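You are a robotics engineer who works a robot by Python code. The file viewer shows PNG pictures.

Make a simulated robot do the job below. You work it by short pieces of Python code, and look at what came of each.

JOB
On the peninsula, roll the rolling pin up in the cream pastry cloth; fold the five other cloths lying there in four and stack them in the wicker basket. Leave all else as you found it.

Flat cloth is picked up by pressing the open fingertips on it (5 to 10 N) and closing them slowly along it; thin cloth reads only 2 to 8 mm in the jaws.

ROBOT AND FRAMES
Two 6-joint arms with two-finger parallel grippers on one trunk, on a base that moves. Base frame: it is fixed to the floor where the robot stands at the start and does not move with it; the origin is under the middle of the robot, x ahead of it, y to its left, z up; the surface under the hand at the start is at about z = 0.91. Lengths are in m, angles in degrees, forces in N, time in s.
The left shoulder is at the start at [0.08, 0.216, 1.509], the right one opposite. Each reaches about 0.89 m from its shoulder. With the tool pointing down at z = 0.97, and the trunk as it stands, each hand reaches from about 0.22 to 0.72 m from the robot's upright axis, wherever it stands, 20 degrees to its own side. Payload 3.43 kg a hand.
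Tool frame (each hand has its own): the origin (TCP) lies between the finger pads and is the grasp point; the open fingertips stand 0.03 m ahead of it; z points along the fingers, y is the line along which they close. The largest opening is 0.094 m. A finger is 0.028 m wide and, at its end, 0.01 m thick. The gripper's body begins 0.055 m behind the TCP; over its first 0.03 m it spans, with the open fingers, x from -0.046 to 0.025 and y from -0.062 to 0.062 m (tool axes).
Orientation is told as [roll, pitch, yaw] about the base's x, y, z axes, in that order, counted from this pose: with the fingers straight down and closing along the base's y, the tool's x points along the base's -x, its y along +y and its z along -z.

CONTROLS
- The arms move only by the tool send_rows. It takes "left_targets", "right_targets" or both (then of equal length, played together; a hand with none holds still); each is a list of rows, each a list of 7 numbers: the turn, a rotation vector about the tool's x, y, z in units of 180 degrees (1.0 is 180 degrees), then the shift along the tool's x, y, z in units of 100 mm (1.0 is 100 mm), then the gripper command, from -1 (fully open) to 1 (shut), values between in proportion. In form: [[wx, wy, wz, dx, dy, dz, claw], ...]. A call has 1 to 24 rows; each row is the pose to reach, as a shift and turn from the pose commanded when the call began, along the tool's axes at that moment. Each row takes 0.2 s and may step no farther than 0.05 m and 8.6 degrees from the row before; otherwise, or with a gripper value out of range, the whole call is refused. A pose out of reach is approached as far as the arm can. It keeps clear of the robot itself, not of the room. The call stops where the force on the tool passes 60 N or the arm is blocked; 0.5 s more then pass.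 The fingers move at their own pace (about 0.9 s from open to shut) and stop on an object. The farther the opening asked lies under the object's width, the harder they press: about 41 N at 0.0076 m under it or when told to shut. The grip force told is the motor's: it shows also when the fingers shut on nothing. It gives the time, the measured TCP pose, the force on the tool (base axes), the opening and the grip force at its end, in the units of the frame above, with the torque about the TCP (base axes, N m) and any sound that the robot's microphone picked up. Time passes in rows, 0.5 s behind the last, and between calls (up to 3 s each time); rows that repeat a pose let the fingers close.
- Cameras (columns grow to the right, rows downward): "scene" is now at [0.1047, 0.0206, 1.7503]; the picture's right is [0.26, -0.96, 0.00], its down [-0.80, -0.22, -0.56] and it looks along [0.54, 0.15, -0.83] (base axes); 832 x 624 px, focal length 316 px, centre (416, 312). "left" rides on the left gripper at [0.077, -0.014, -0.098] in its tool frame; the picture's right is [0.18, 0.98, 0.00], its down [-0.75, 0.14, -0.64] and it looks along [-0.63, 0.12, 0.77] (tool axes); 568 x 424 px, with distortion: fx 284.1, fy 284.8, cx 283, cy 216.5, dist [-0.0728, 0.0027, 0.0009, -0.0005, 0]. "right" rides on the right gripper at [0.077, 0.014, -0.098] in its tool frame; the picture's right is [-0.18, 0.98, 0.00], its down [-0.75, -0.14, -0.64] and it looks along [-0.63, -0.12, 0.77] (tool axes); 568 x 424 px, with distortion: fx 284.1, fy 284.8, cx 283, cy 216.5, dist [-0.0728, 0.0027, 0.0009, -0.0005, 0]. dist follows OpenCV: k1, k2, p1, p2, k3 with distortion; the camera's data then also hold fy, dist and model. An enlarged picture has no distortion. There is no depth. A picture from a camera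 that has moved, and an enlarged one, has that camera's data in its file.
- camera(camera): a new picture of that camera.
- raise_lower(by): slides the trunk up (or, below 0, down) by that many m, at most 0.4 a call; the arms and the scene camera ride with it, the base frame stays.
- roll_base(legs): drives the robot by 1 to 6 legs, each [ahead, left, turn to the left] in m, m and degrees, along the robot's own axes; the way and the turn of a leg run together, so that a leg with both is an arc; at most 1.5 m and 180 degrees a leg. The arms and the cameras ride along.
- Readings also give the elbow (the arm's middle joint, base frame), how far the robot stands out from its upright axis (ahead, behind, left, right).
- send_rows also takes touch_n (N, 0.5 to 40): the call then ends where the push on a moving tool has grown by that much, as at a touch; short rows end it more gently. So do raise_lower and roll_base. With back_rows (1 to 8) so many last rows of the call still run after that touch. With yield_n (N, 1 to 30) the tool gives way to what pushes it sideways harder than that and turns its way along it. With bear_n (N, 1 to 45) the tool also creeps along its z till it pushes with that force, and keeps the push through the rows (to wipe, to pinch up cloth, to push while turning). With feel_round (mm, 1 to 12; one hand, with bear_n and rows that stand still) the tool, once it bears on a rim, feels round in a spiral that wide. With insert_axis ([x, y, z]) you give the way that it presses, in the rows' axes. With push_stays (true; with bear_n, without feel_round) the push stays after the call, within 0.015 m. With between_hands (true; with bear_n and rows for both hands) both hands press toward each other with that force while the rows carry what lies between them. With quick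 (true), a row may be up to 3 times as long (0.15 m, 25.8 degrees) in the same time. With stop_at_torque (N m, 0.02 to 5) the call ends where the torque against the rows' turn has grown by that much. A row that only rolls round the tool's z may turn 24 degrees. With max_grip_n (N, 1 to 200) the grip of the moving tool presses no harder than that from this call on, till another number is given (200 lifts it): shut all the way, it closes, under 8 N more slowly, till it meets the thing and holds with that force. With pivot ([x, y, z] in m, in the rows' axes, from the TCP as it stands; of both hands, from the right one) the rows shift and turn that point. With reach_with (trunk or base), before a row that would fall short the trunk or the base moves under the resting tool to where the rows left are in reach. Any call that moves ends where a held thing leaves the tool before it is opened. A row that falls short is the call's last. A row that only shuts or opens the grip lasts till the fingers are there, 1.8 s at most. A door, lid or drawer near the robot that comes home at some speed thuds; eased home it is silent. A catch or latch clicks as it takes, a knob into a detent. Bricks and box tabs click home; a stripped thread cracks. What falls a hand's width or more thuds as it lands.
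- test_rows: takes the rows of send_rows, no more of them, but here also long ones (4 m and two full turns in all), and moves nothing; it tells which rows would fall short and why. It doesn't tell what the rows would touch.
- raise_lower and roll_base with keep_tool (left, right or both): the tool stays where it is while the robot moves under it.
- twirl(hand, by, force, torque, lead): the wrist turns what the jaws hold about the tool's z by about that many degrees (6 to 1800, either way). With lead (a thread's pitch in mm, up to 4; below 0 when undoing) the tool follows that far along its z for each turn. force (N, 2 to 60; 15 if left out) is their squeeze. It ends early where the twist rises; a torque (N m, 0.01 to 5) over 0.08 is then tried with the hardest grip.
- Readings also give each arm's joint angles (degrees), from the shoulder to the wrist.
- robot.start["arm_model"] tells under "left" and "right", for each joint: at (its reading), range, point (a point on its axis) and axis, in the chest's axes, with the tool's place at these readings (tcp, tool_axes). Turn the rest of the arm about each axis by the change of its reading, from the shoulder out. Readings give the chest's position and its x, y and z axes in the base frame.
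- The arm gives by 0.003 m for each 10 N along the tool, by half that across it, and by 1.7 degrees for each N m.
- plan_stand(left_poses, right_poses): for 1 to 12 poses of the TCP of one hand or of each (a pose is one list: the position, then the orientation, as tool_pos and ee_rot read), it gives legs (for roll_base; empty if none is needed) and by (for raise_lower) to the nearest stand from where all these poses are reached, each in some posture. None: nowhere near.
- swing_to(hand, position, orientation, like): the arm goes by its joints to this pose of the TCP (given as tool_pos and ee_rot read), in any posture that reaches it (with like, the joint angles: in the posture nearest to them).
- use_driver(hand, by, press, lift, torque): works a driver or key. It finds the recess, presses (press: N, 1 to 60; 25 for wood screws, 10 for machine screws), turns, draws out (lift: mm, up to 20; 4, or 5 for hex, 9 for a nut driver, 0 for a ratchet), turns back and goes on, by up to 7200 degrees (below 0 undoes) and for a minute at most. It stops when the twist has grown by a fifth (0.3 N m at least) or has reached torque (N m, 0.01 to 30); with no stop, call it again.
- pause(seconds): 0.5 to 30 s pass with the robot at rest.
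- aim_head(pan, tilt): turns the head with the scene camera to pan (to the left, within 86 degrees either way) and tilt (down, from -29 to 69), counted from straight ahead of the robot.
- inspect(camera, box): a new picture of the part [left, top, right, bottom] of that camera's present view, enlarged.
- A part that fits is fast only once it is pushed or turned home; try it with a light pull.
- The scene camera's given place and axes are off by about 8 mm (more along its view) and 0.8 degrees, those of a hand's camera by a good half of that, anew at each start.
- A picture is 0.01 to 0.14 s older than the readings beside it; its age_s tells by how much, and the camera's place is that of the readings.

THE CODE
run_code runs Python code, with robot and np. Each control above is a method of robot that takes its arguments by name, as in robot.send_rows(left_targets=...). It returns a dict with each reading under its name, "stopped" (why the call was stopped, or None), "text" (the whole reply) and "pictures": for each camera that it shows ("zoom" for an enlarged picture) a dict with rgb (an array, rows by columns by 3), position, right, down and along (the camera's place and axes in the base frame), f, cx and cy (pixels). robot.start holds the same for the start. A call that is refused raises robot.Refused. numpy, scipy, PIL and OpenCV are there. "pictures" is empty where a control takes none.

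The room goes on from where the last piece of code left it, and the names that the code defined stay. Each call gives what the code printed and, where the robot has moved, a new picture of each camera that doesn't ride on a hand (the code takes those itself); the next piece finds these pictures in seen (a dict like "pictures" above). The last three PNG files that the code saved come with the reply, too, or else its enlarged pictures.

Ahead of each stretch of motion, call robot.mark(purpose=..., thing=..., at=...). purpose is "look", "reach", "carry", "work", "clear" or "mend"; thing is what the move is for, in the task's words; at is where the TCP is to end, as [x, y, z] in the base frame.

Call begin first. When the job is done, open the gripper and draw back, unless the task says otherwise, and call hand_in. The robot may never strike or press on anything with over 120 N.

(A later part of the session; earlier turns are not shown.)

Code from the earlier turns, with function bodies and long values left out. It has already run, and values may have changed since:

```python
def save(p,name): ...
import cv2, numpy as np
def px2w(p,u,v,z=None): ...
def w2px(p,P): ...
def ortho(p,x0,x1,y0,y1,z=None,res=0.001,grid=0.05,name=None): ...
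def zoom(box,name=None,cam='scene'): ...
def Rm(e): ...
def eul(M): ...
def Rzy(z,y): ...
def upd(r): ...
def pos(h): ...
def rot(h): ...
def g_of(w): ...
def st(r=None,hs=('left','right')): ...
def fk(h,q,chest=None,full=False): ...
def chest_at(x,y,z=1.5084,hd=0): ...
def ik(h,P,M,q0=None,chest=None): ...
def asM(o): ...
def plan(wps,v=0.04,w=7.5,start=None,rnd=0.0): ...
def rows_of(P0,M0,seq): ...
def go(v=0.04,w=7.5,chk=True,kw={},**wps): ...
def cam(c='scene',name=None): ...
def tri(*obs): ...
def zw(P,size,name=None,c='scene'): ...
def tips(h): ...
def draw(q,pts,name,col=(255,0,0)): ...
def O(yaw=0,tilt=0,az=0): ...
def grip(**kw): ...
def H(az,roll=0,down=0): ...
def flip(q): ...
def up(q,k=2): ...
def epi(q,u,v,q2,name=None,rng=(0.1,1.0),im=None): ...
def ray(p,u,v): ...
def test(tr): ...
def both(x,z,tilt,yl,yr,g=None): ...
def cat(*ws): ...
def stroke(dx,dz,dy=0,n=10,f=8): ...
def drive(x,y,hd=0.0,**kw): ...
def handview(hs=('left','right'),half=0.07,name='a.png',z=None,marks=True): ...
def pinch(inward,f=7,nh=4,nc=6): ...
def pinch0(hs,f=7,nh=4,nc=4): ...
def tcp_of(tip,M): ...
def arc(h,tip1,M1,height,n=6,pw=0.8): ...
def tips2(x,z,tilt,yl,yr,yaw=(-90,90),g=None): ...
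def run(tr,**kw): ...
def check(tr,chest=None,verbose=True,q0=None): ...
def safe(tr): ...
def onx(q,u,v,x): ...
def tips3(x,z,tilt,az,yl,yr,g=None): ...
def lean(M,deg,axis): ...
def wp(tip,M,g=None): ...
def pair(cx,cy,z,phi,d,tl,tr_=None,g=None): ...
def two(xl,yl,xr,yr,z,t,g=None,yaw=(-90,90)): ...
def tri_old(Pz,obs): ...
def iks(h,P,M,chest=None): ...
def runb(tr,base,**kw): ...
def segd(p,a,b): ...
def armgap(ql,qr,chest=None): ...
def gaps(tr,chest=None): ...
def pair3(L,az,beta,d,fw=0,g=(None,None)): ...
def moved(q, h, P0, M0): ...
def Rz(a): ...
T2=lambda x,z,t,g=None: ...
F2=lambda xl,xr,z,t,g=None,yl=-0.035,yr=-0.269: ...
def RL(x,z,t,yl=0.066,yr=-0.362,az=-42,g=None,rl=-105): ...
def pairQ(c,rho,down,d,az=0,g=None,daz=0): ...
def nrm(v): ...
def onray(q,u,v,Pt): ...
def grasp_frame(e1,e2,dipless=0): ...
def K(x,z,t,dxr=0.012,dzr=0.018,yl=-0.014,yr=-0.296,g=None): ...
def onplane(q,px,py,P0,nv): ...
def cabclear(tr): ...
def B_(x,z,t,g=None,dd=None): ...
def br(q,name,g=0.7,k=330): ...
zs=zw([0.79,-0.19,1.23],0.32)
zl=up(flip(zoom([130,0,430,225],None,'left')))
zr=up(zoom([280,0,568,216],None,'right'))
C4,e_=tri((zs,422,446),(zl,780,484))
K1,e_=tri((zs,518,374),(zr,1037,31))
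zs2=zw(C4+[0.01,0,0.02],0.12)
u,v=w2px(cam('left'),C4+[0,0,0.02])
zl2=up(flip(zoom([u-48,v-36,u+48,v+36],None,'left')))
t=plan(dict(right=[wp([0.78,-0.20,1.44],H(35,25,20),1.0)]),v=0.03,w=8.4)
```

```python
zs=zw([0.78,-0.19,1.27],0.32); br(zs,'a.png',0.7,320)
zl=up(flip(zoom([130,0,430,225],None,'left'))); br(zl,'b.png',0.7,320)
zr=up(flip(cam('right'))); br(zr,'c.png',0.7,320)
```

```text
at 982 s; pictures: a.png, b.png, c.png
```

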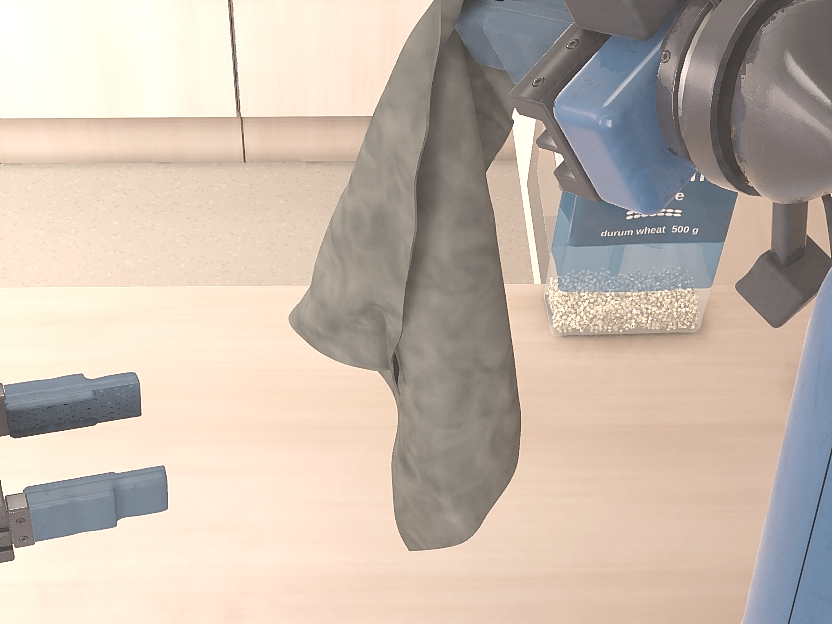

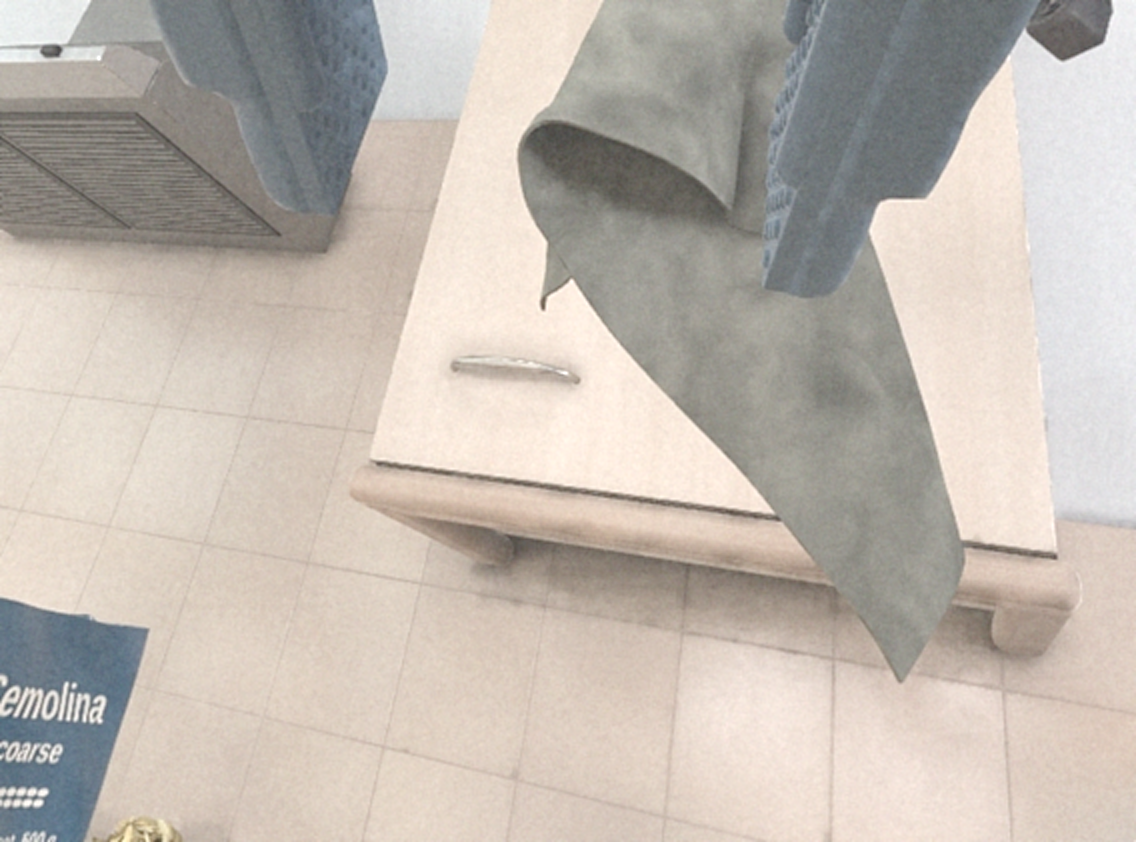

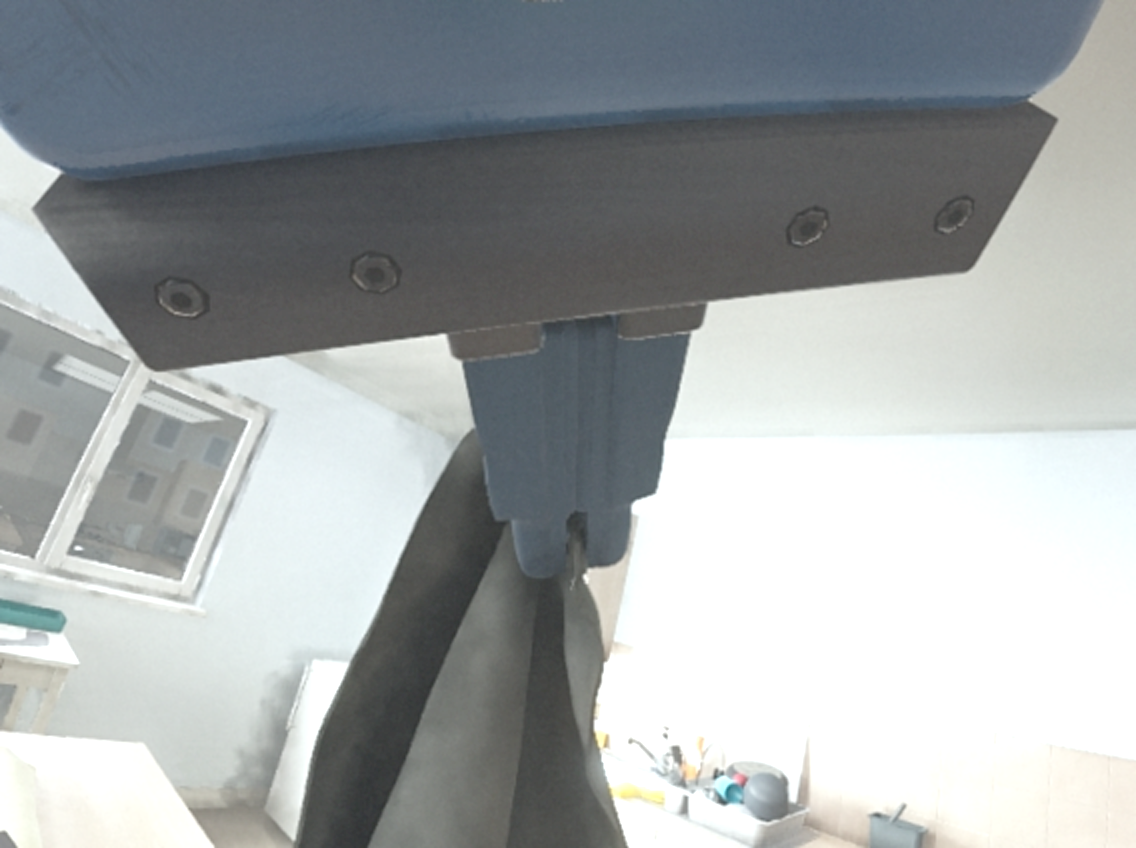

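```python
tipR=pos('right')+rot('right')[:,2]*0.03
o,dv=ray(zl,543,308)
for s in np.arange(0.25,0.40,0.02):
    p_=o+dv*s; print(round(s,2),np.round(p_,3),round(np.linalg.norm(p_-tipR),3),np.round(w2px(zs,p_)))
print('lowest',tri((zs,412,550),(zl,902,683)),'lobe',tri((zs,290,318),(zl,545,122)),'infl',tri((zs,388,368),(zl,728,212)))
u,v=w2px(cam('left'),o+dv*0.32+[0,0,0.02]); zl2=up(flip(zoom([u-48,v-36,u+48,v+36],None,'left'))); br(zl2,'b.png',0.7,320)
zr=up(flip(zoom([180,0,460,210],None,'right'))); br(zr,'c.png',0.6,340)
```

```text
0.25 [ 0.803 -0.133  1.204] 0.247 [312. 369.]
0.27 [ 0.811 -0.151  1.21 ] 0.238 [343. 352.]
0.29 [ 0.818 -0.168  1.217] 0.229 [374. 335.]
0.31 [ 0.826 -0.186  1.223] 0.223 [405. 317.]
0.33 [ 0.833 -0.203  1.229] 0.218 [437. 300.]
0.35 [ 0.841 -0.221  1.236] 0.215 [468. 283.]
0.37 [ 0.848 -0.238  1.242] 0.213 [499. 265.]
0.39 [ 0.855 -0.256  1.249] 0.214 [530. 247.]
lowest (array([ 0.7236, -0.1902,  1.1435]), [0.0016, 0.0016]) lobe (array([ 0.805 , -0.1203,  1.2458]), [0.0029, 0.0029]) infl (array([ 0.7673, -0.1731,  1.2475]), [0.003, 0.003])
at 982 s; pictures: b.png, c.png
```

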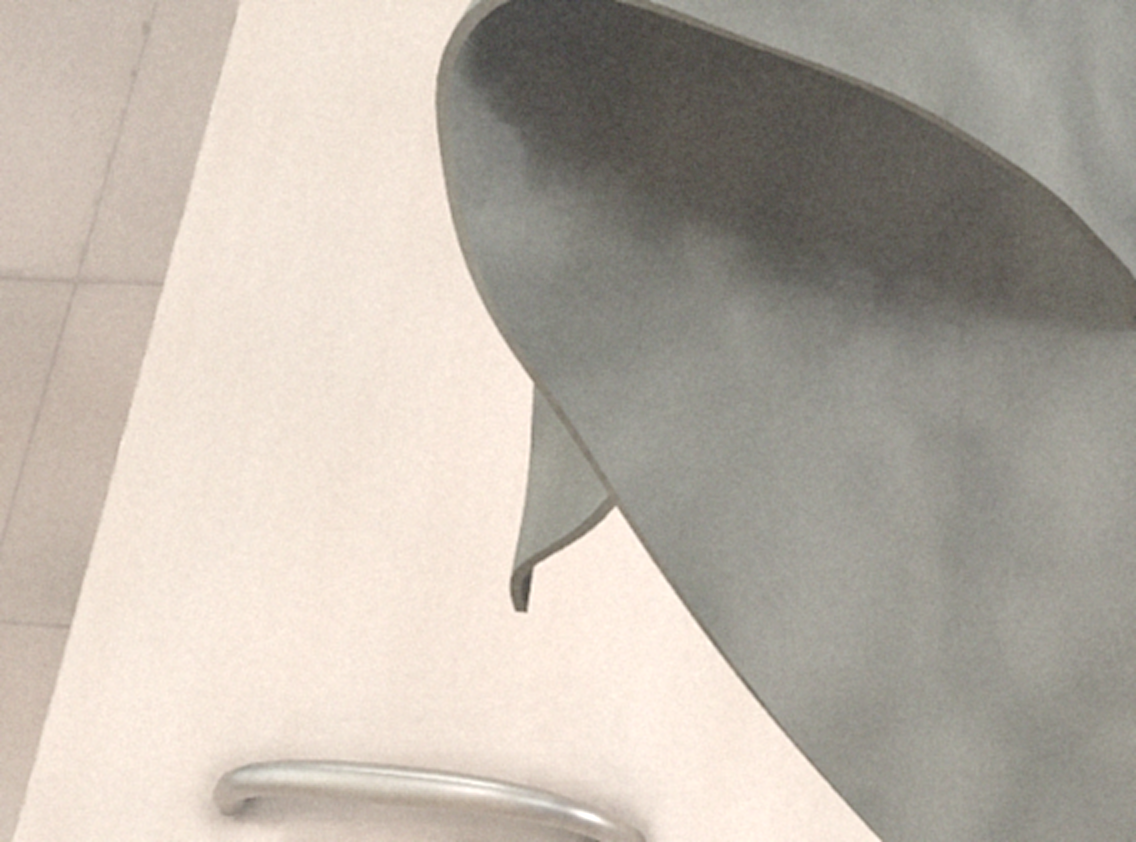

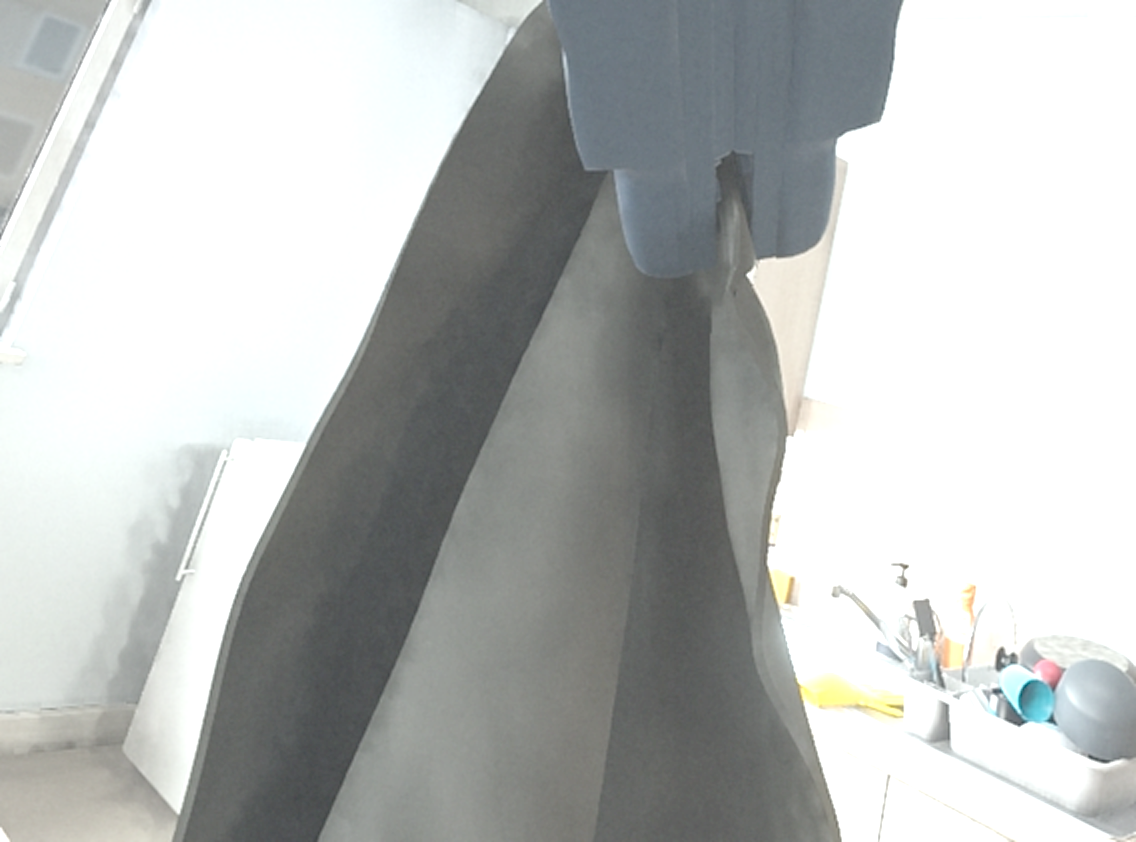

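```python
t=plan(dict(right=[wp([0.78,-0.20,1.44],H(35,152,20),1.0)]),v=0.03,w=8.4)
print(check(t))
if safe(t):
    r=run(t); st(r,['right'])
```

```text
check right 16 rows err 0.0000 jump 8 elbow z 1.22 end q [  -7.   33.    0.  132.   26.  -97. -159.] 
True
r [ 0.7575 -0.2159  1.45  ] [-51.9  56.  158.2] F [-0.6, -2.2, -2.5] gap 0.0027 gf 5.5 q [-6.7, 32.9, 0.0, 132.0, 26.6, -96.8, -159.2]
t 986.0 base [0.1728, -0.152, 0.3] chest [0.1755, -0.1533, 1.5084]
  > right joints allow a turn about the tool's z of: [330.0, -10.0]
  > stops so far: 1
at 986 s; pictures: scene
```

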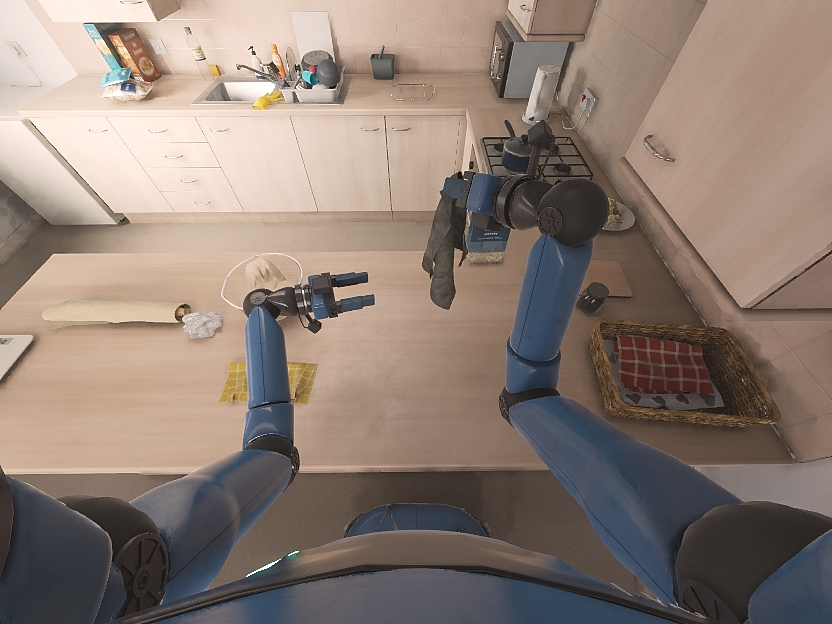

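```python
zs=zw([0.78,-0.19,1.27],0.32); br(zs,'a.png',0.7,320)
zl=up(flip(zoom([130,0,430,225],None,'left'))); br(zl,'b.png',0.7,320)
zr=up(cam('right')); br(zr,'c.png',0.7,320)
```

```text
at 991 s; pictures: a.png, b.png, c.png
```

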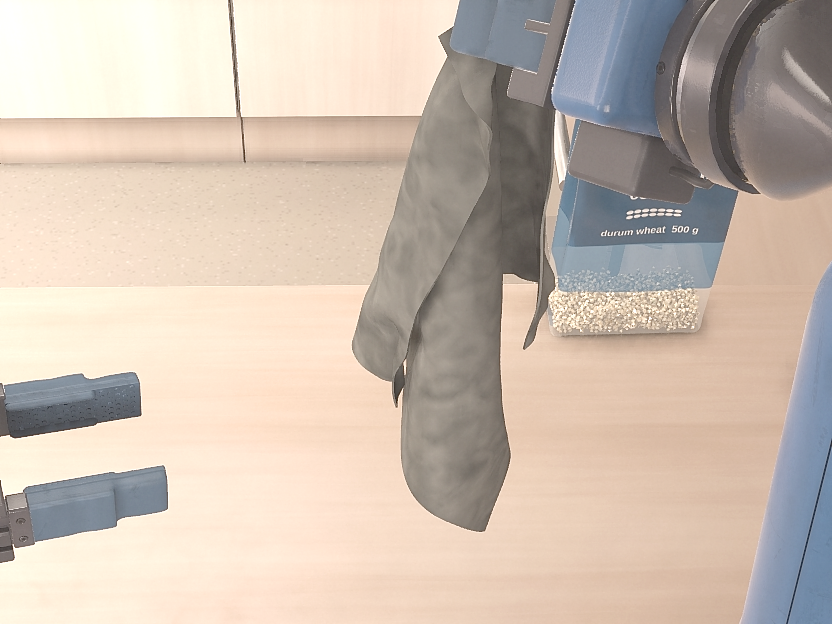

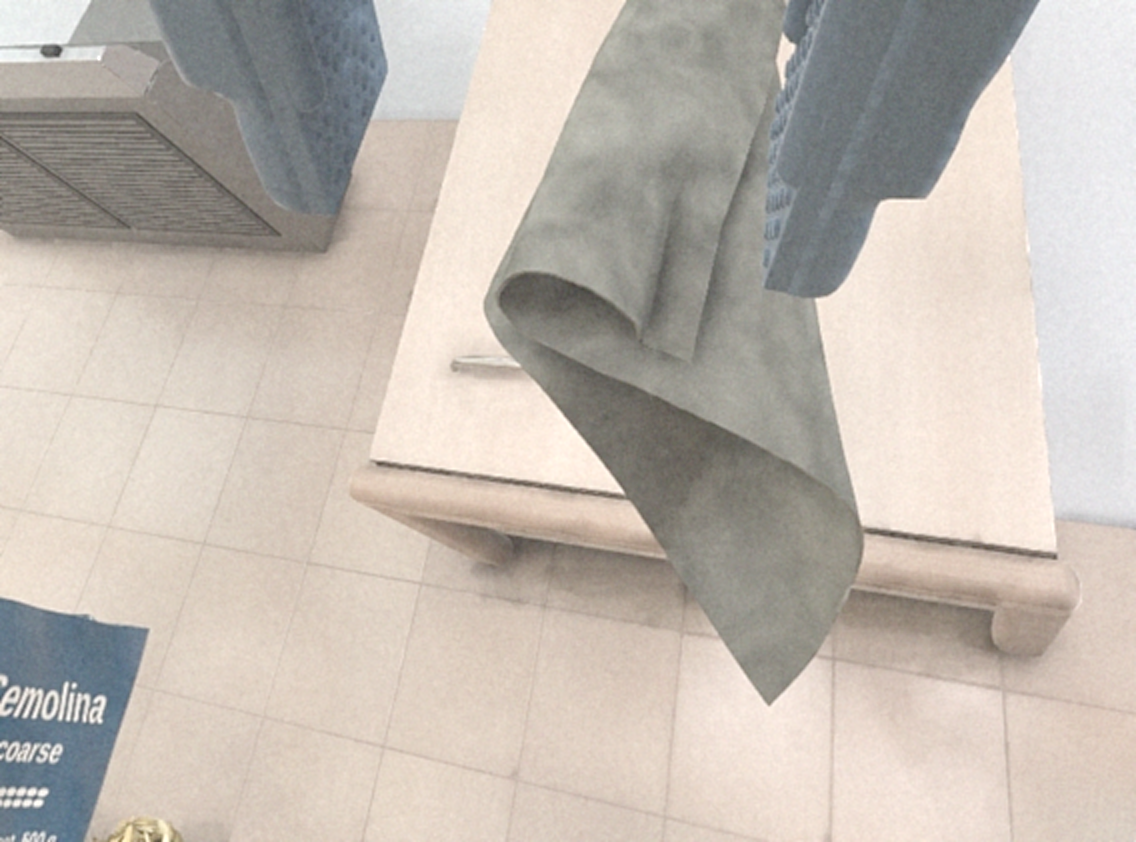

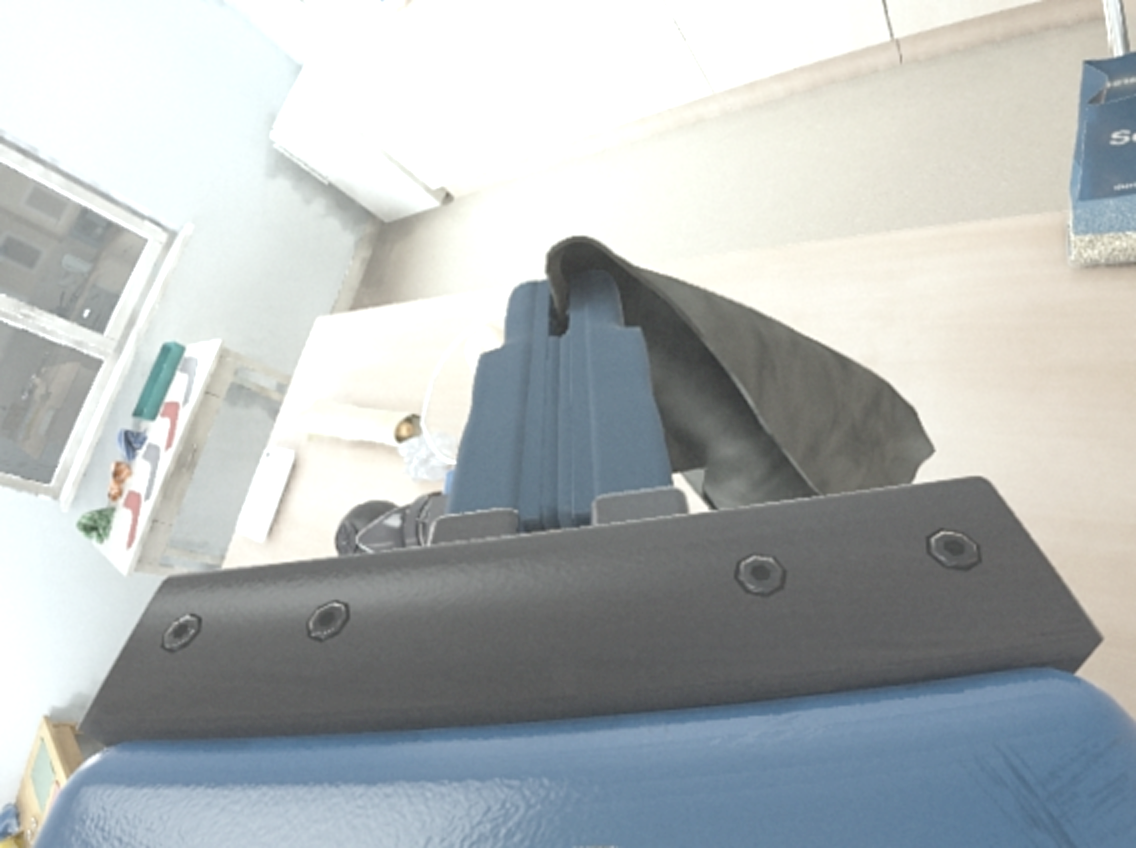

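```python
C4,e_=tri((zs,397,408),(zl,692,360)); print(C4,e_)
zs2=zw(C4+[0.01,0,0.02],0.12); br(zs2,'a.png',0.7,320)
u,v=w2px(cam('left'),C4+[0.01,0.01,0.015]); zl2=up(flip(zoom([u-52,v-39,u+52,v+39],None,'left'))); br(zl2,'b.png',0.7,320)
```

```text
[ 0.7751 -0.1797  1.2072] [0.0026, 0.0026]
at 994 s; pictures: a.png, b.png
```

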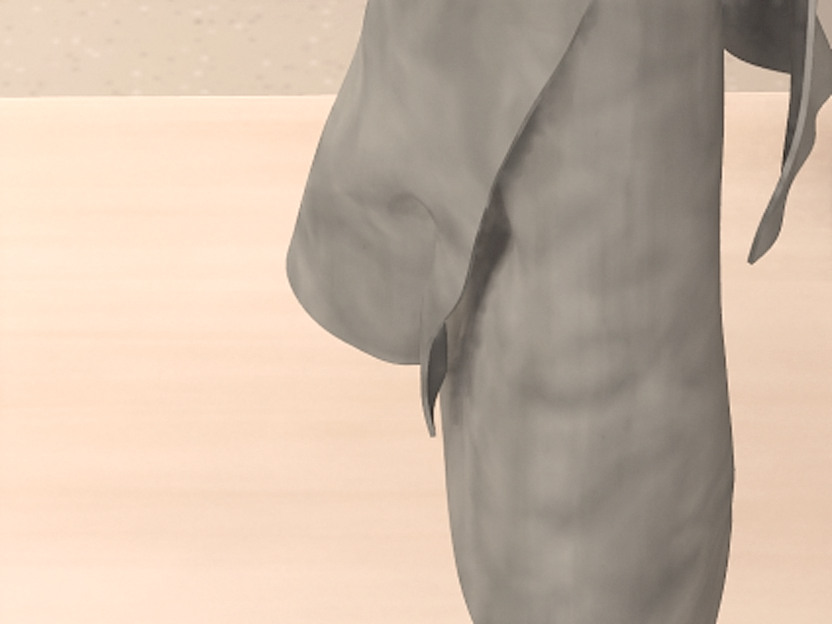

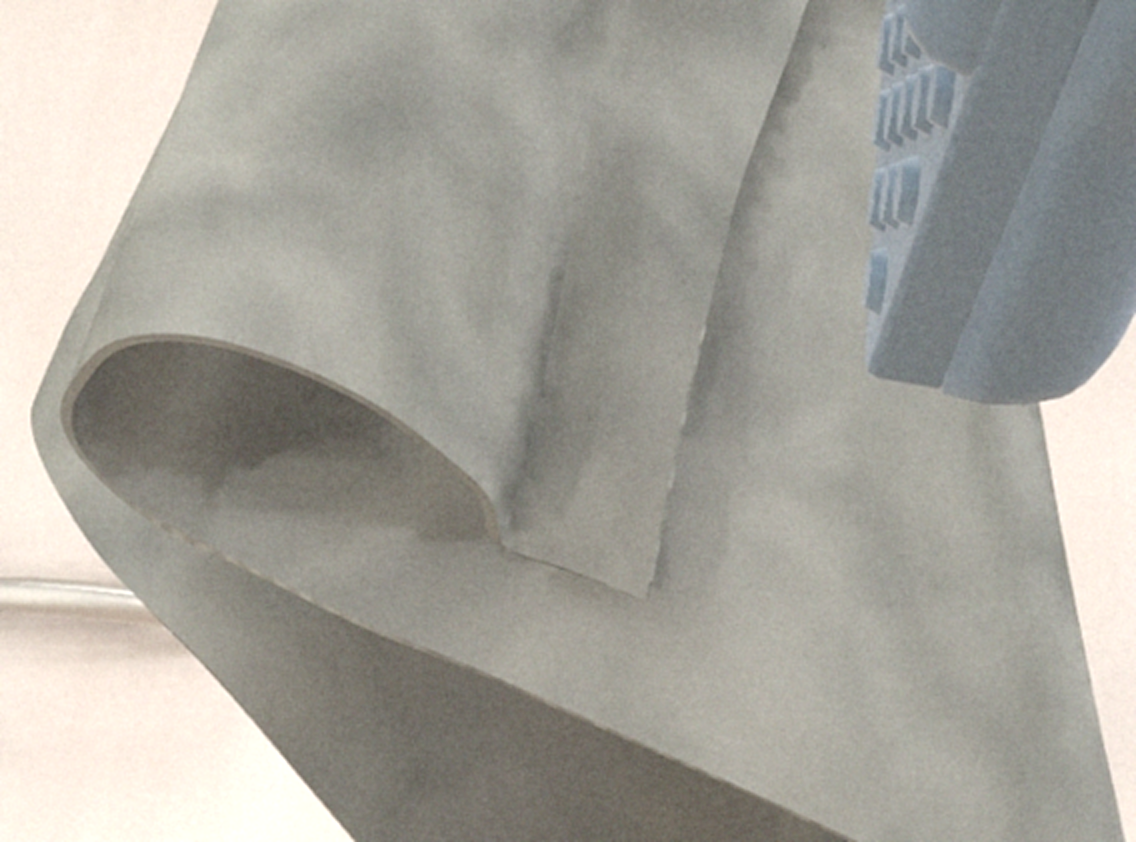

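```python
robot.mark(purpose='reach',thing='dark green cloth',at=[0.775,-0.166,1.219])
g45=g_of(0.045); Mg=H(-10,0,-5)
W=dict(left=[wp([0.735,-0.09,1.205],H(-30,0,-2),g45),wp([0.742,-0.135,1.218],Mg,g45),wp([0.764,-0.165,1.22],Mg,g45)])
t=plan(W,v=[0.03,0.02,0.009],w=8)
tb=dict(t,right=[(pos('right'),rot('right'),1.0)]*len(t['left']))
print(np.round(min(gaps(tb)),3),check(t))
if safe(t):
    r=run(t); st(r,['left'])
```

```text
check left 14 rows err 0.0000 jump 63 elbow z 1.14 end q [-34.  -2.   0. 109. -66. -26.  62.] 
0.224 False
check left 14 rows err 0.0000 jump 63 elbow z 1.14 end q [-34.  -2.   0. 109. -66. -26.  62.]
at 994 s; pictures: none, as the robot has not moved
```

```python
zs2=zw(C4+[0.0,0,0.02],0.13); br(zs2,'a.png',0.7,320)
zl=up(flip(zoom([170,60,400,232],None,'left'))); br(zl,'b.png',0.7,320)
```

```text
at 994 s; pictures: a.png, b.png
```

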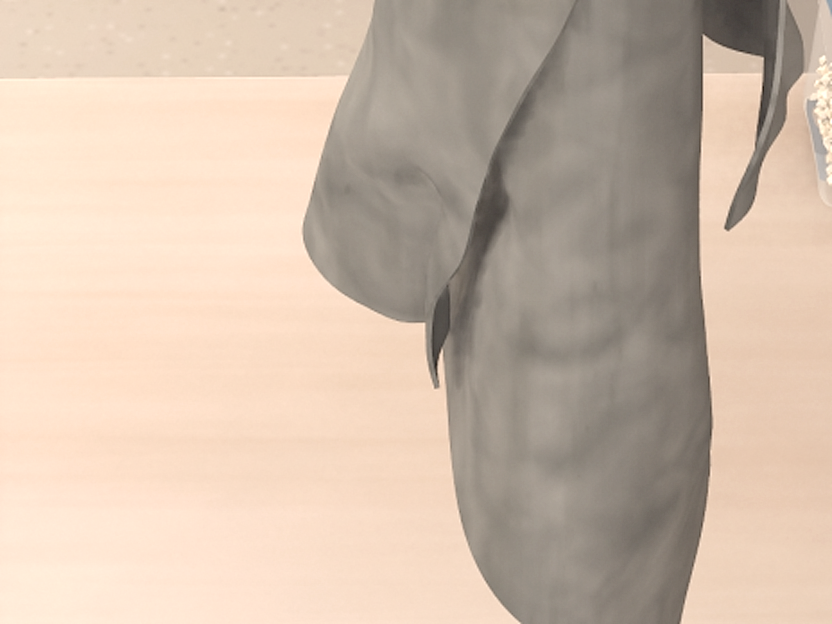

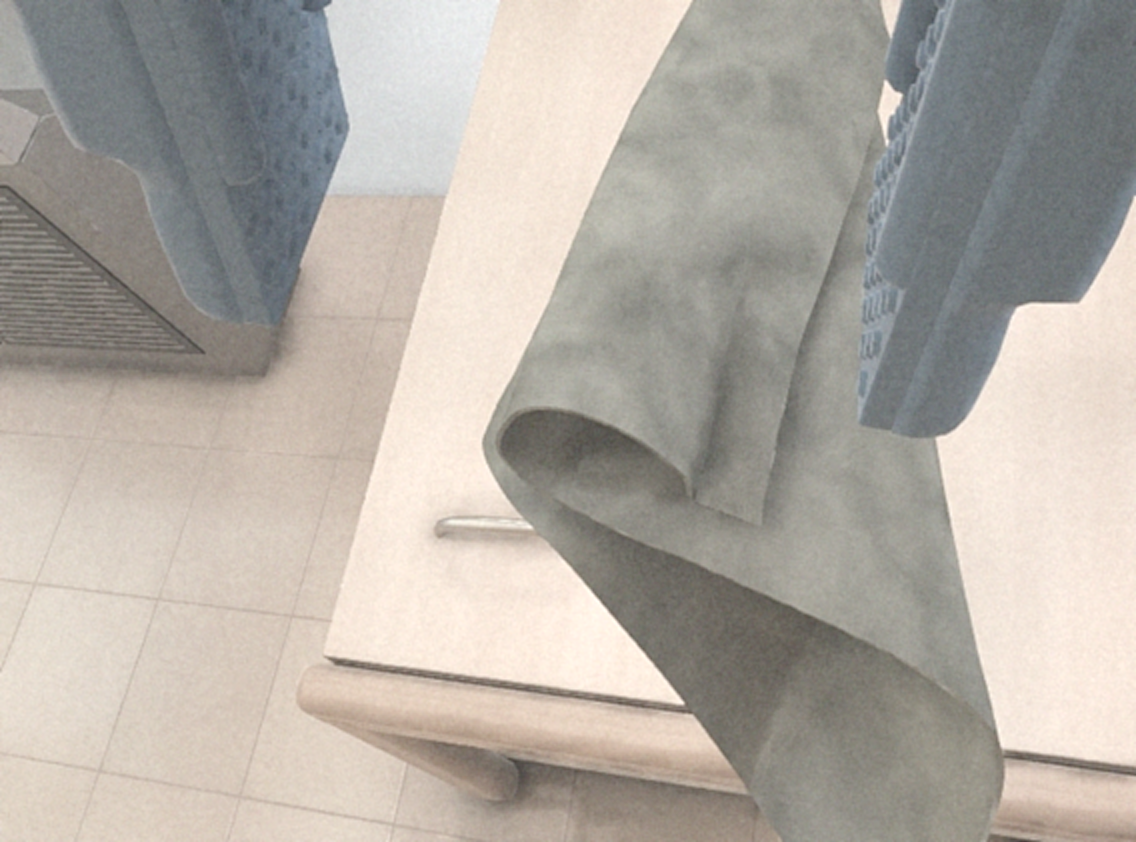

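```python
Mg=H(-10,0,5)
W=dict(left=[wp([0.74,-0.08,1.205],H(-38,0,18),g45),wp([0.742,-0.135,1.217],H(-12,0,10),g45),wp([0.764,-0.165,1.218],Mg,g45)])
t=plan(W,v=[0.03,0.02,0.009],w=7)
tb=dict(t,right=[(pos('right'),rot('right'),1.0)]*len(t['left']))
print(np.round(min(gaps(tb)),3),check(t))
if safe(t):
    r=run(t); st(r,['left'])
    zs2=zw(C4+[0.0,0,0.02],0.13); br(zs2,'a.png',0.7,320)
    zl=up(flip(zoom([170,60,400,232],None,'left'))); br(zl,'b.png',0.7,320)
```

```text
check left 15 rows err 0.0000 jump 21 elbow z 1.14 end q [-34.  -1.   0. 115. -42. -37.  38.] 
0.219 True
l [ 0.7345 -0.1605  1.2205] [  2.5 -84.8 -12.5] F [1.9, -0.7, 1.5] gap 0.0445 gf 0.0 q [-34.2, -1.0, 0.0, 114.7, -42.0, -37.1, 37.7]
t 997.1 base [0.1729, -0.152, 0.3] chest [0.1756, -0.1534, 1.5084]
  > left joints allow a turn about the tool's z of: [210.0, -130.0]
  > stops so far: 1
at 999 s; pictures: scene, a.png, b.png
```

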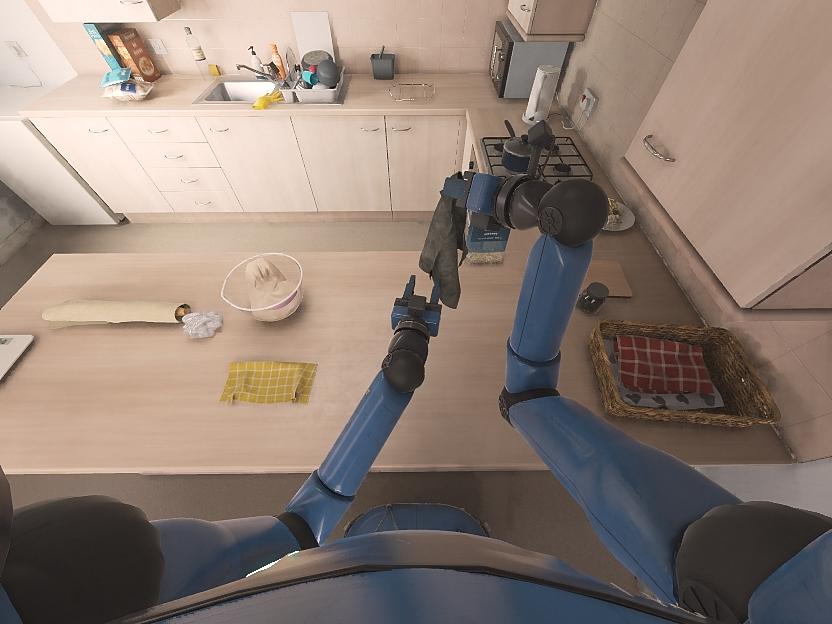

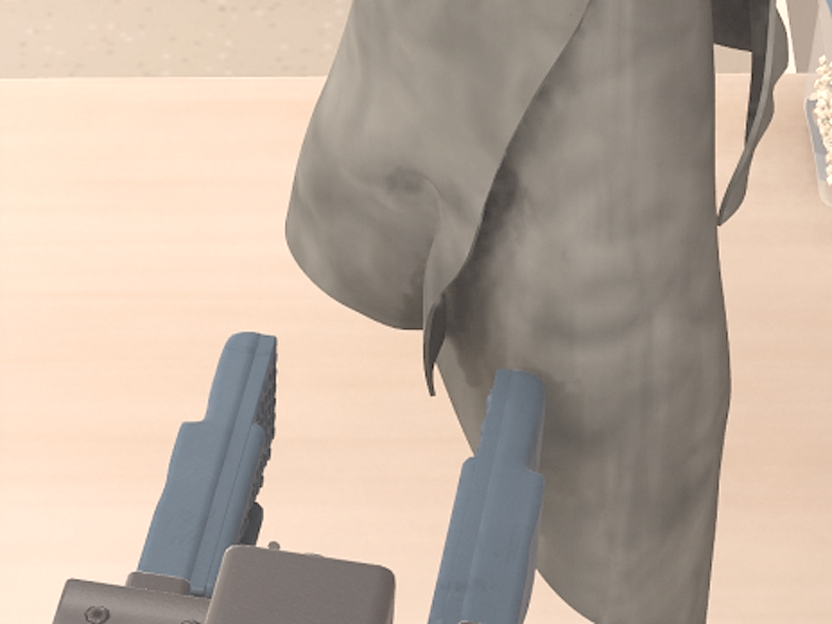

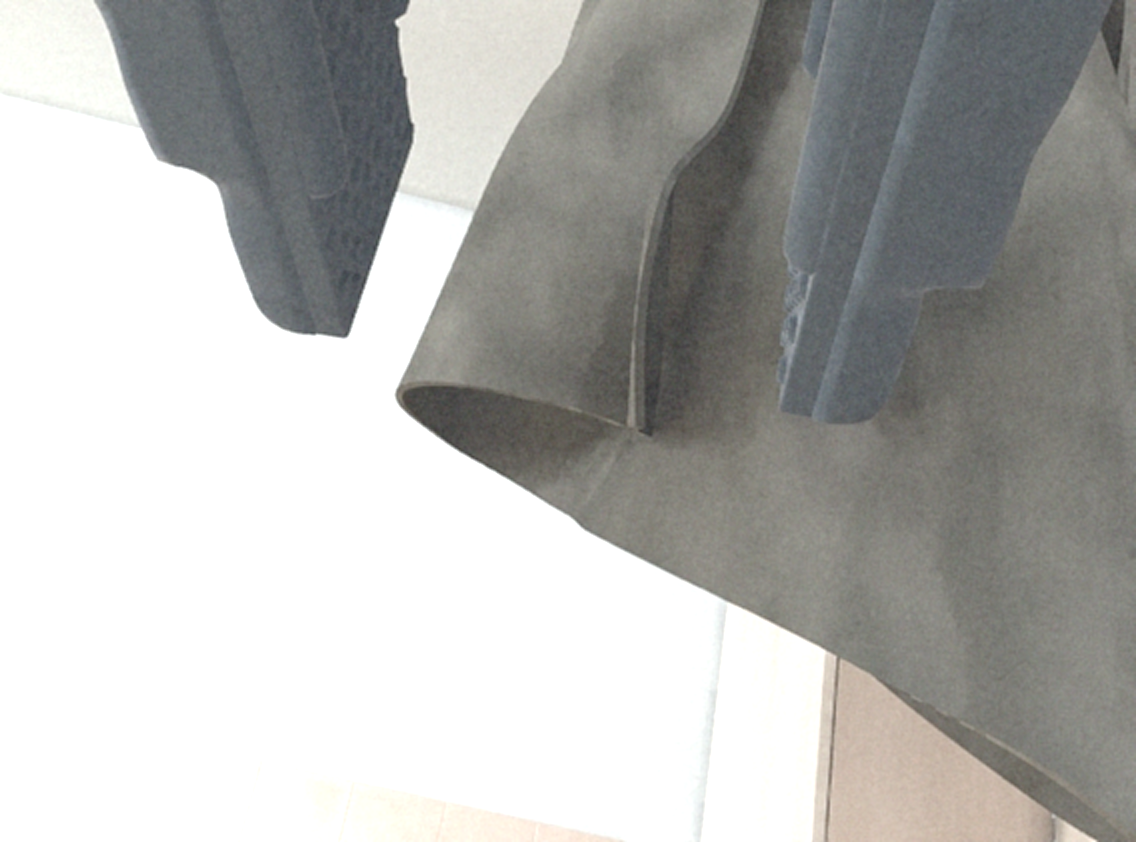

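```python
P2,M2=pos('left'),rot('left')
Cn,e_=tri((zs2,431,395),(zl,634,428)); Cn=onray(zl,634,428,Cn); a=(Cn-P2)@M2; print(Cn,e_,np.round(a,4))
t=plan(dict(left=[(P2+M2@[0.0,0.003,0.042],M2,g45)]),v=0.011)
r=run(t)
zs2=zw(C4+[0.01,0,0.02],0.13); br(zs2,'a.png',0.7,320)
zl=up(flip(zoom([170,60,400,232],None,'left'))); br(zl,'b.png',0.7,320)
```

```text
[ 0.7736 -0.1752  1.2055] [0.0033, 0.0033] [ 0.0112 -0.0077  0.0422]
at 1003 s; pictures: scene, a.png, b.png
```

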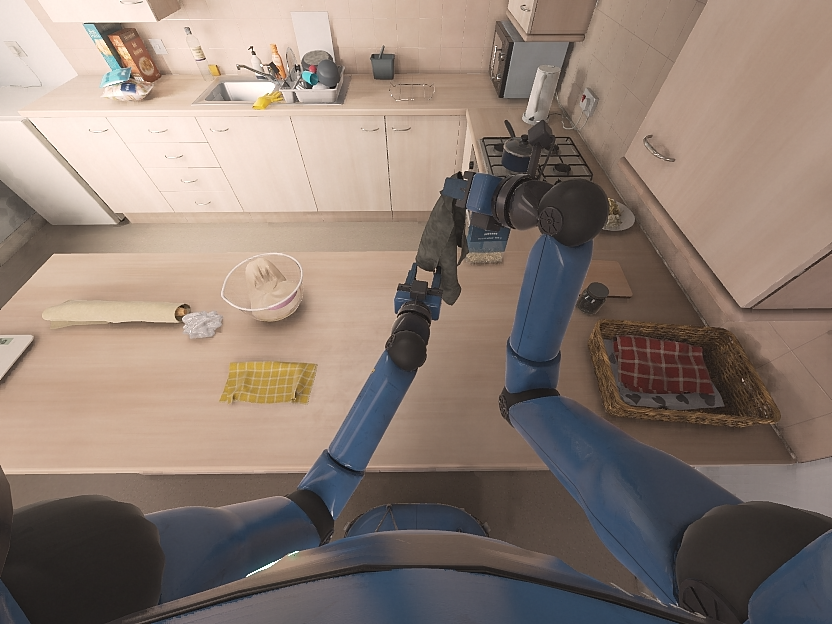

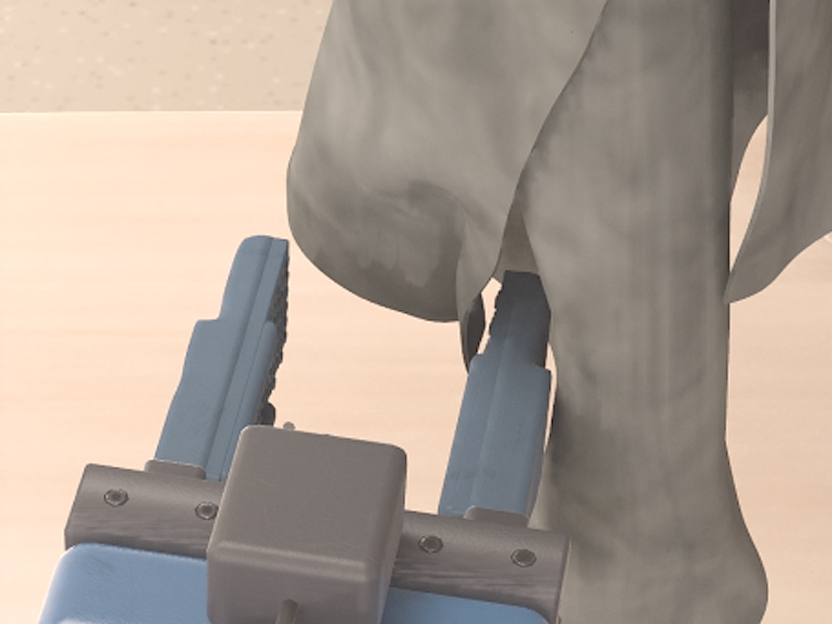

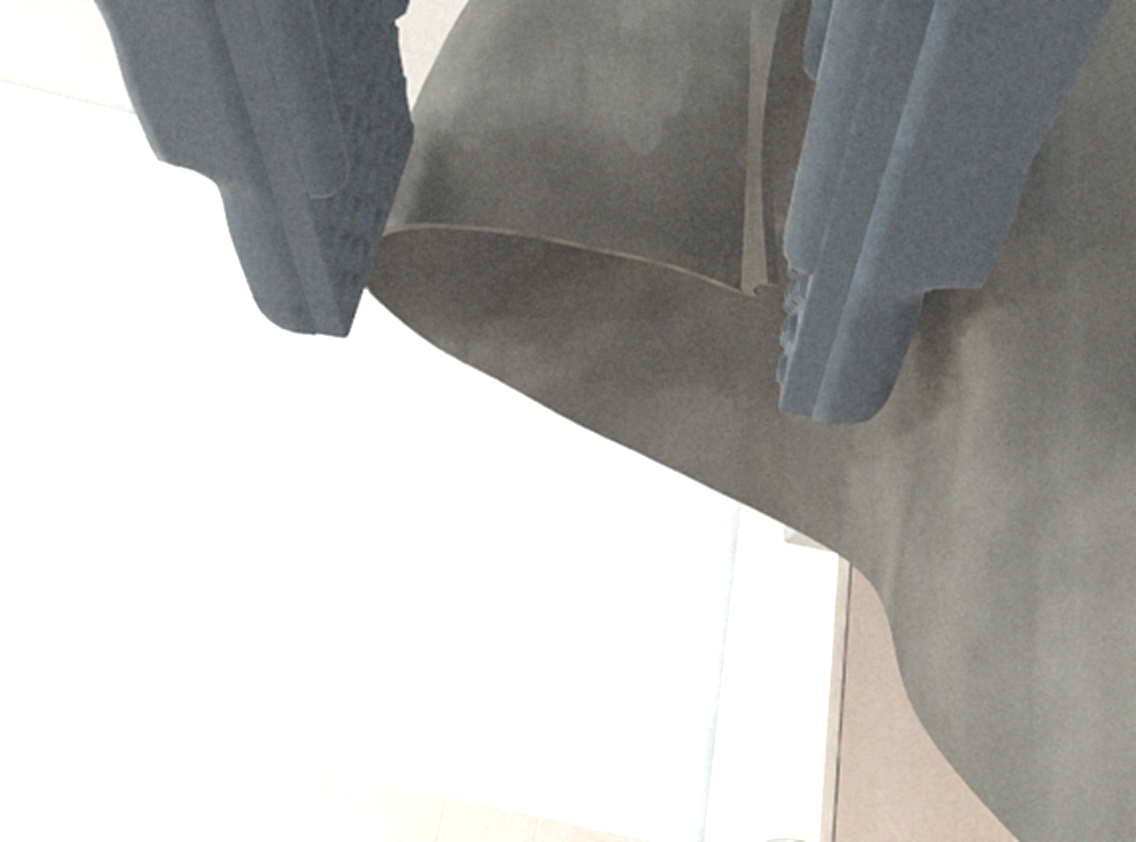

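```python
P2,M2=pos('left'),rot('left')
Cn,e_=tri((zs2,470,374),(zl,757,292)); Cn=onray(zl,757,292,Cn); a=(Cn-P2)@M2; print(Cn,e_,np.round(a,4))
t=plan(dict(left=[(P2+M2@[0.0,0.0,0.024],M2,g45)]),v=0.011)
r=run(t)
zs2=zw(C4+[0.02,0,0.02],0.13); br(zs2,'a.png',0.7,320)
zl=up(flip(zoom([170,60,400,232],None,'left'))); br(zl,'b.png',0.7,320)
```

```text
[ 0.7888 -0.1849  1.2085] [0.0032, 0.0032] [ 0.0068 -0.0186  0.0161]
at 1006 s; pictures: scene, a.png, b.png
```

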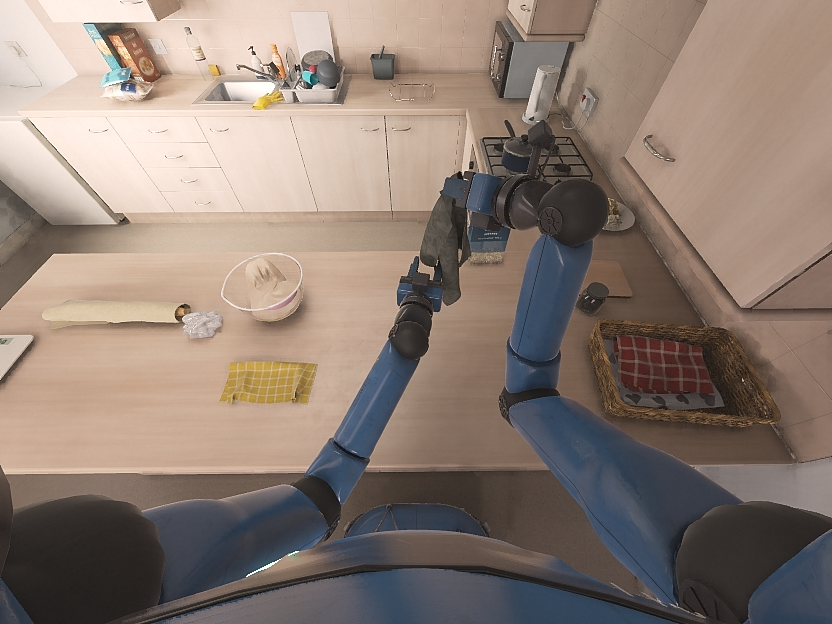

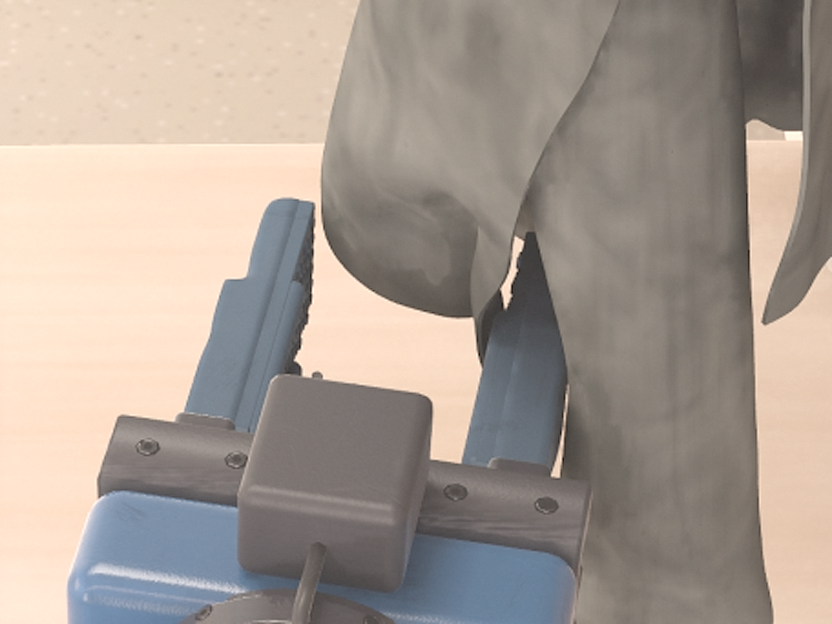

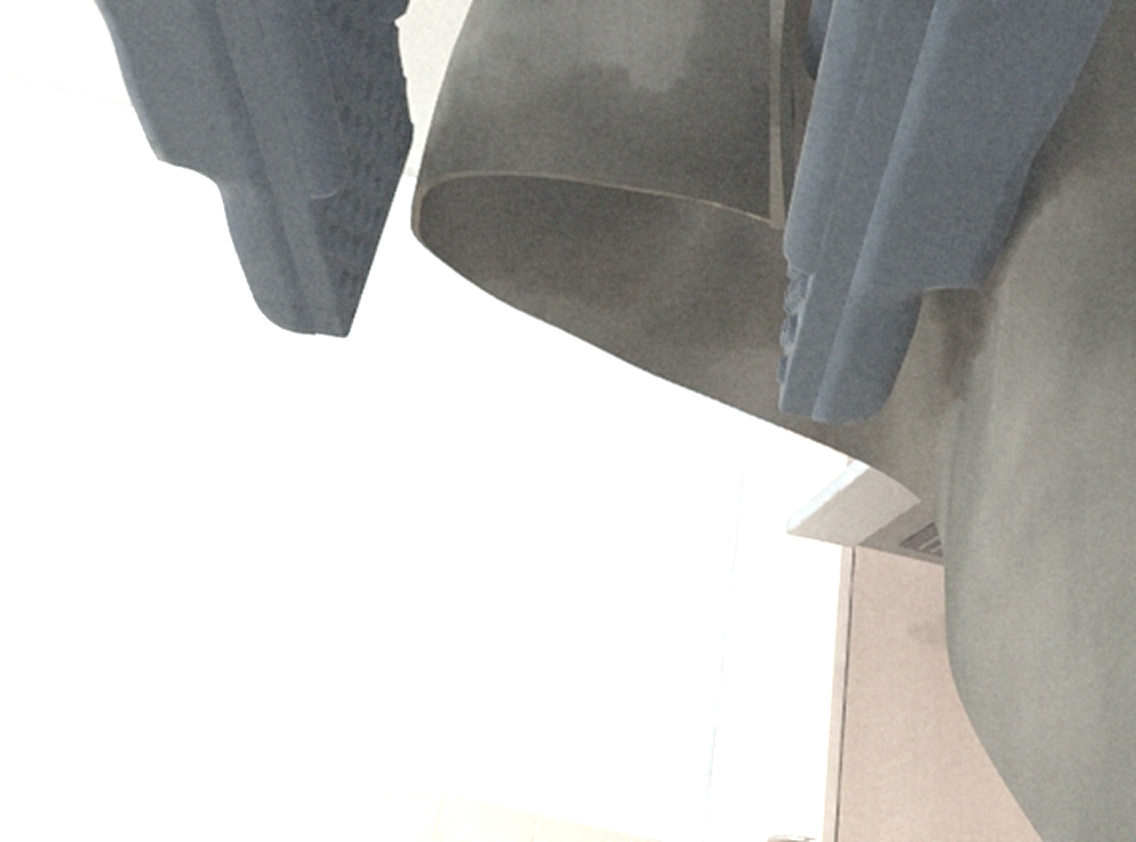

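```python
r=grip(left=1.0); st(r,['left'])
zl=up(flip(zoom([170,60,400,232],None,'left'))); br(zl,'b.png',0.7,320)
tl=pos('left')+rot('left')[:,2]*0.03; trr=pos('right')+rot('right')[:,2]*0.03; print(tl,trr,np.linalg.norm(tl-trr))
robot.mark(purpose='work',thing='dark green cloth',at=[0.80,-0.16,1.24])
W=dict(left=[wp([0.81,-0.10,1.225],H(-12,-45,18),1.0),wp([0.83,-0.055,1.22],H(-8,-90,28),1.0)],
       right=[wp([0.80,-0.235,1.34],H(30,120,24),1.0),wp([0.83,-0.265,1.22],H(22,90,28),1.0)])
t=plan(W,v=0.028,w=7.5)
dd=[round(float(np.linalg.norm((a[0]+a[1][:,2]*0.025)-(b[0]+b[1][:,2]*0.025))),3) for a,b in zip(t['left'],t['right'])]
print(len(dd),dd,np.round(gaps(t),2),check(t))
```

```text
l [ 0.7995 -0.1682  1.2146] [  3.2 -84.9 -13.3] F [3.2, -1.6, 2.1] gap 0.007 gf 9.1 q [-29.8, 7.8, 0.0, 103.1, -38.6, -32.3, 35.6]
t 1012.0 base [0.1728, -0.152, 0.3] chest [0.1754, -0.1533, 1.5084]
  > left_mean force: [3.18, -1.84, 2.09]
  > right_mean force: [-1.39, -1.4, -2.17]
  > left joints allow a turn about the tool's z of: [210.0, -130.0]
  > stops so far: 1
[ 0.8289 -0.1734  1.2119] [ 0.7804 -0.1997  1.4396] 0.2342916063963797
check left 13 rows err 0.0000 jump 13 elbow z 1.15 end q [-14.  12.   0. 117.  -5. -67. -85.] 
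check right 13 rows err 0.0000 jump 5 elbow z 1.16 end q [  -4.   12.    0.  117.   17.  -69. -105.] 
13 [0.222, 0.209, 0.198, 0.19, 0.184, 0.181, 0.18, 0.179, 0.18, 0.184, 0.191, 0.201, 0.212] [0.24 0.26 0.25 0.24 0.24 0.24 0.24 0.24 0.24 0.24 0.25 0.25 0.26] True
at 1012 s; pictures: scene, b.png
```

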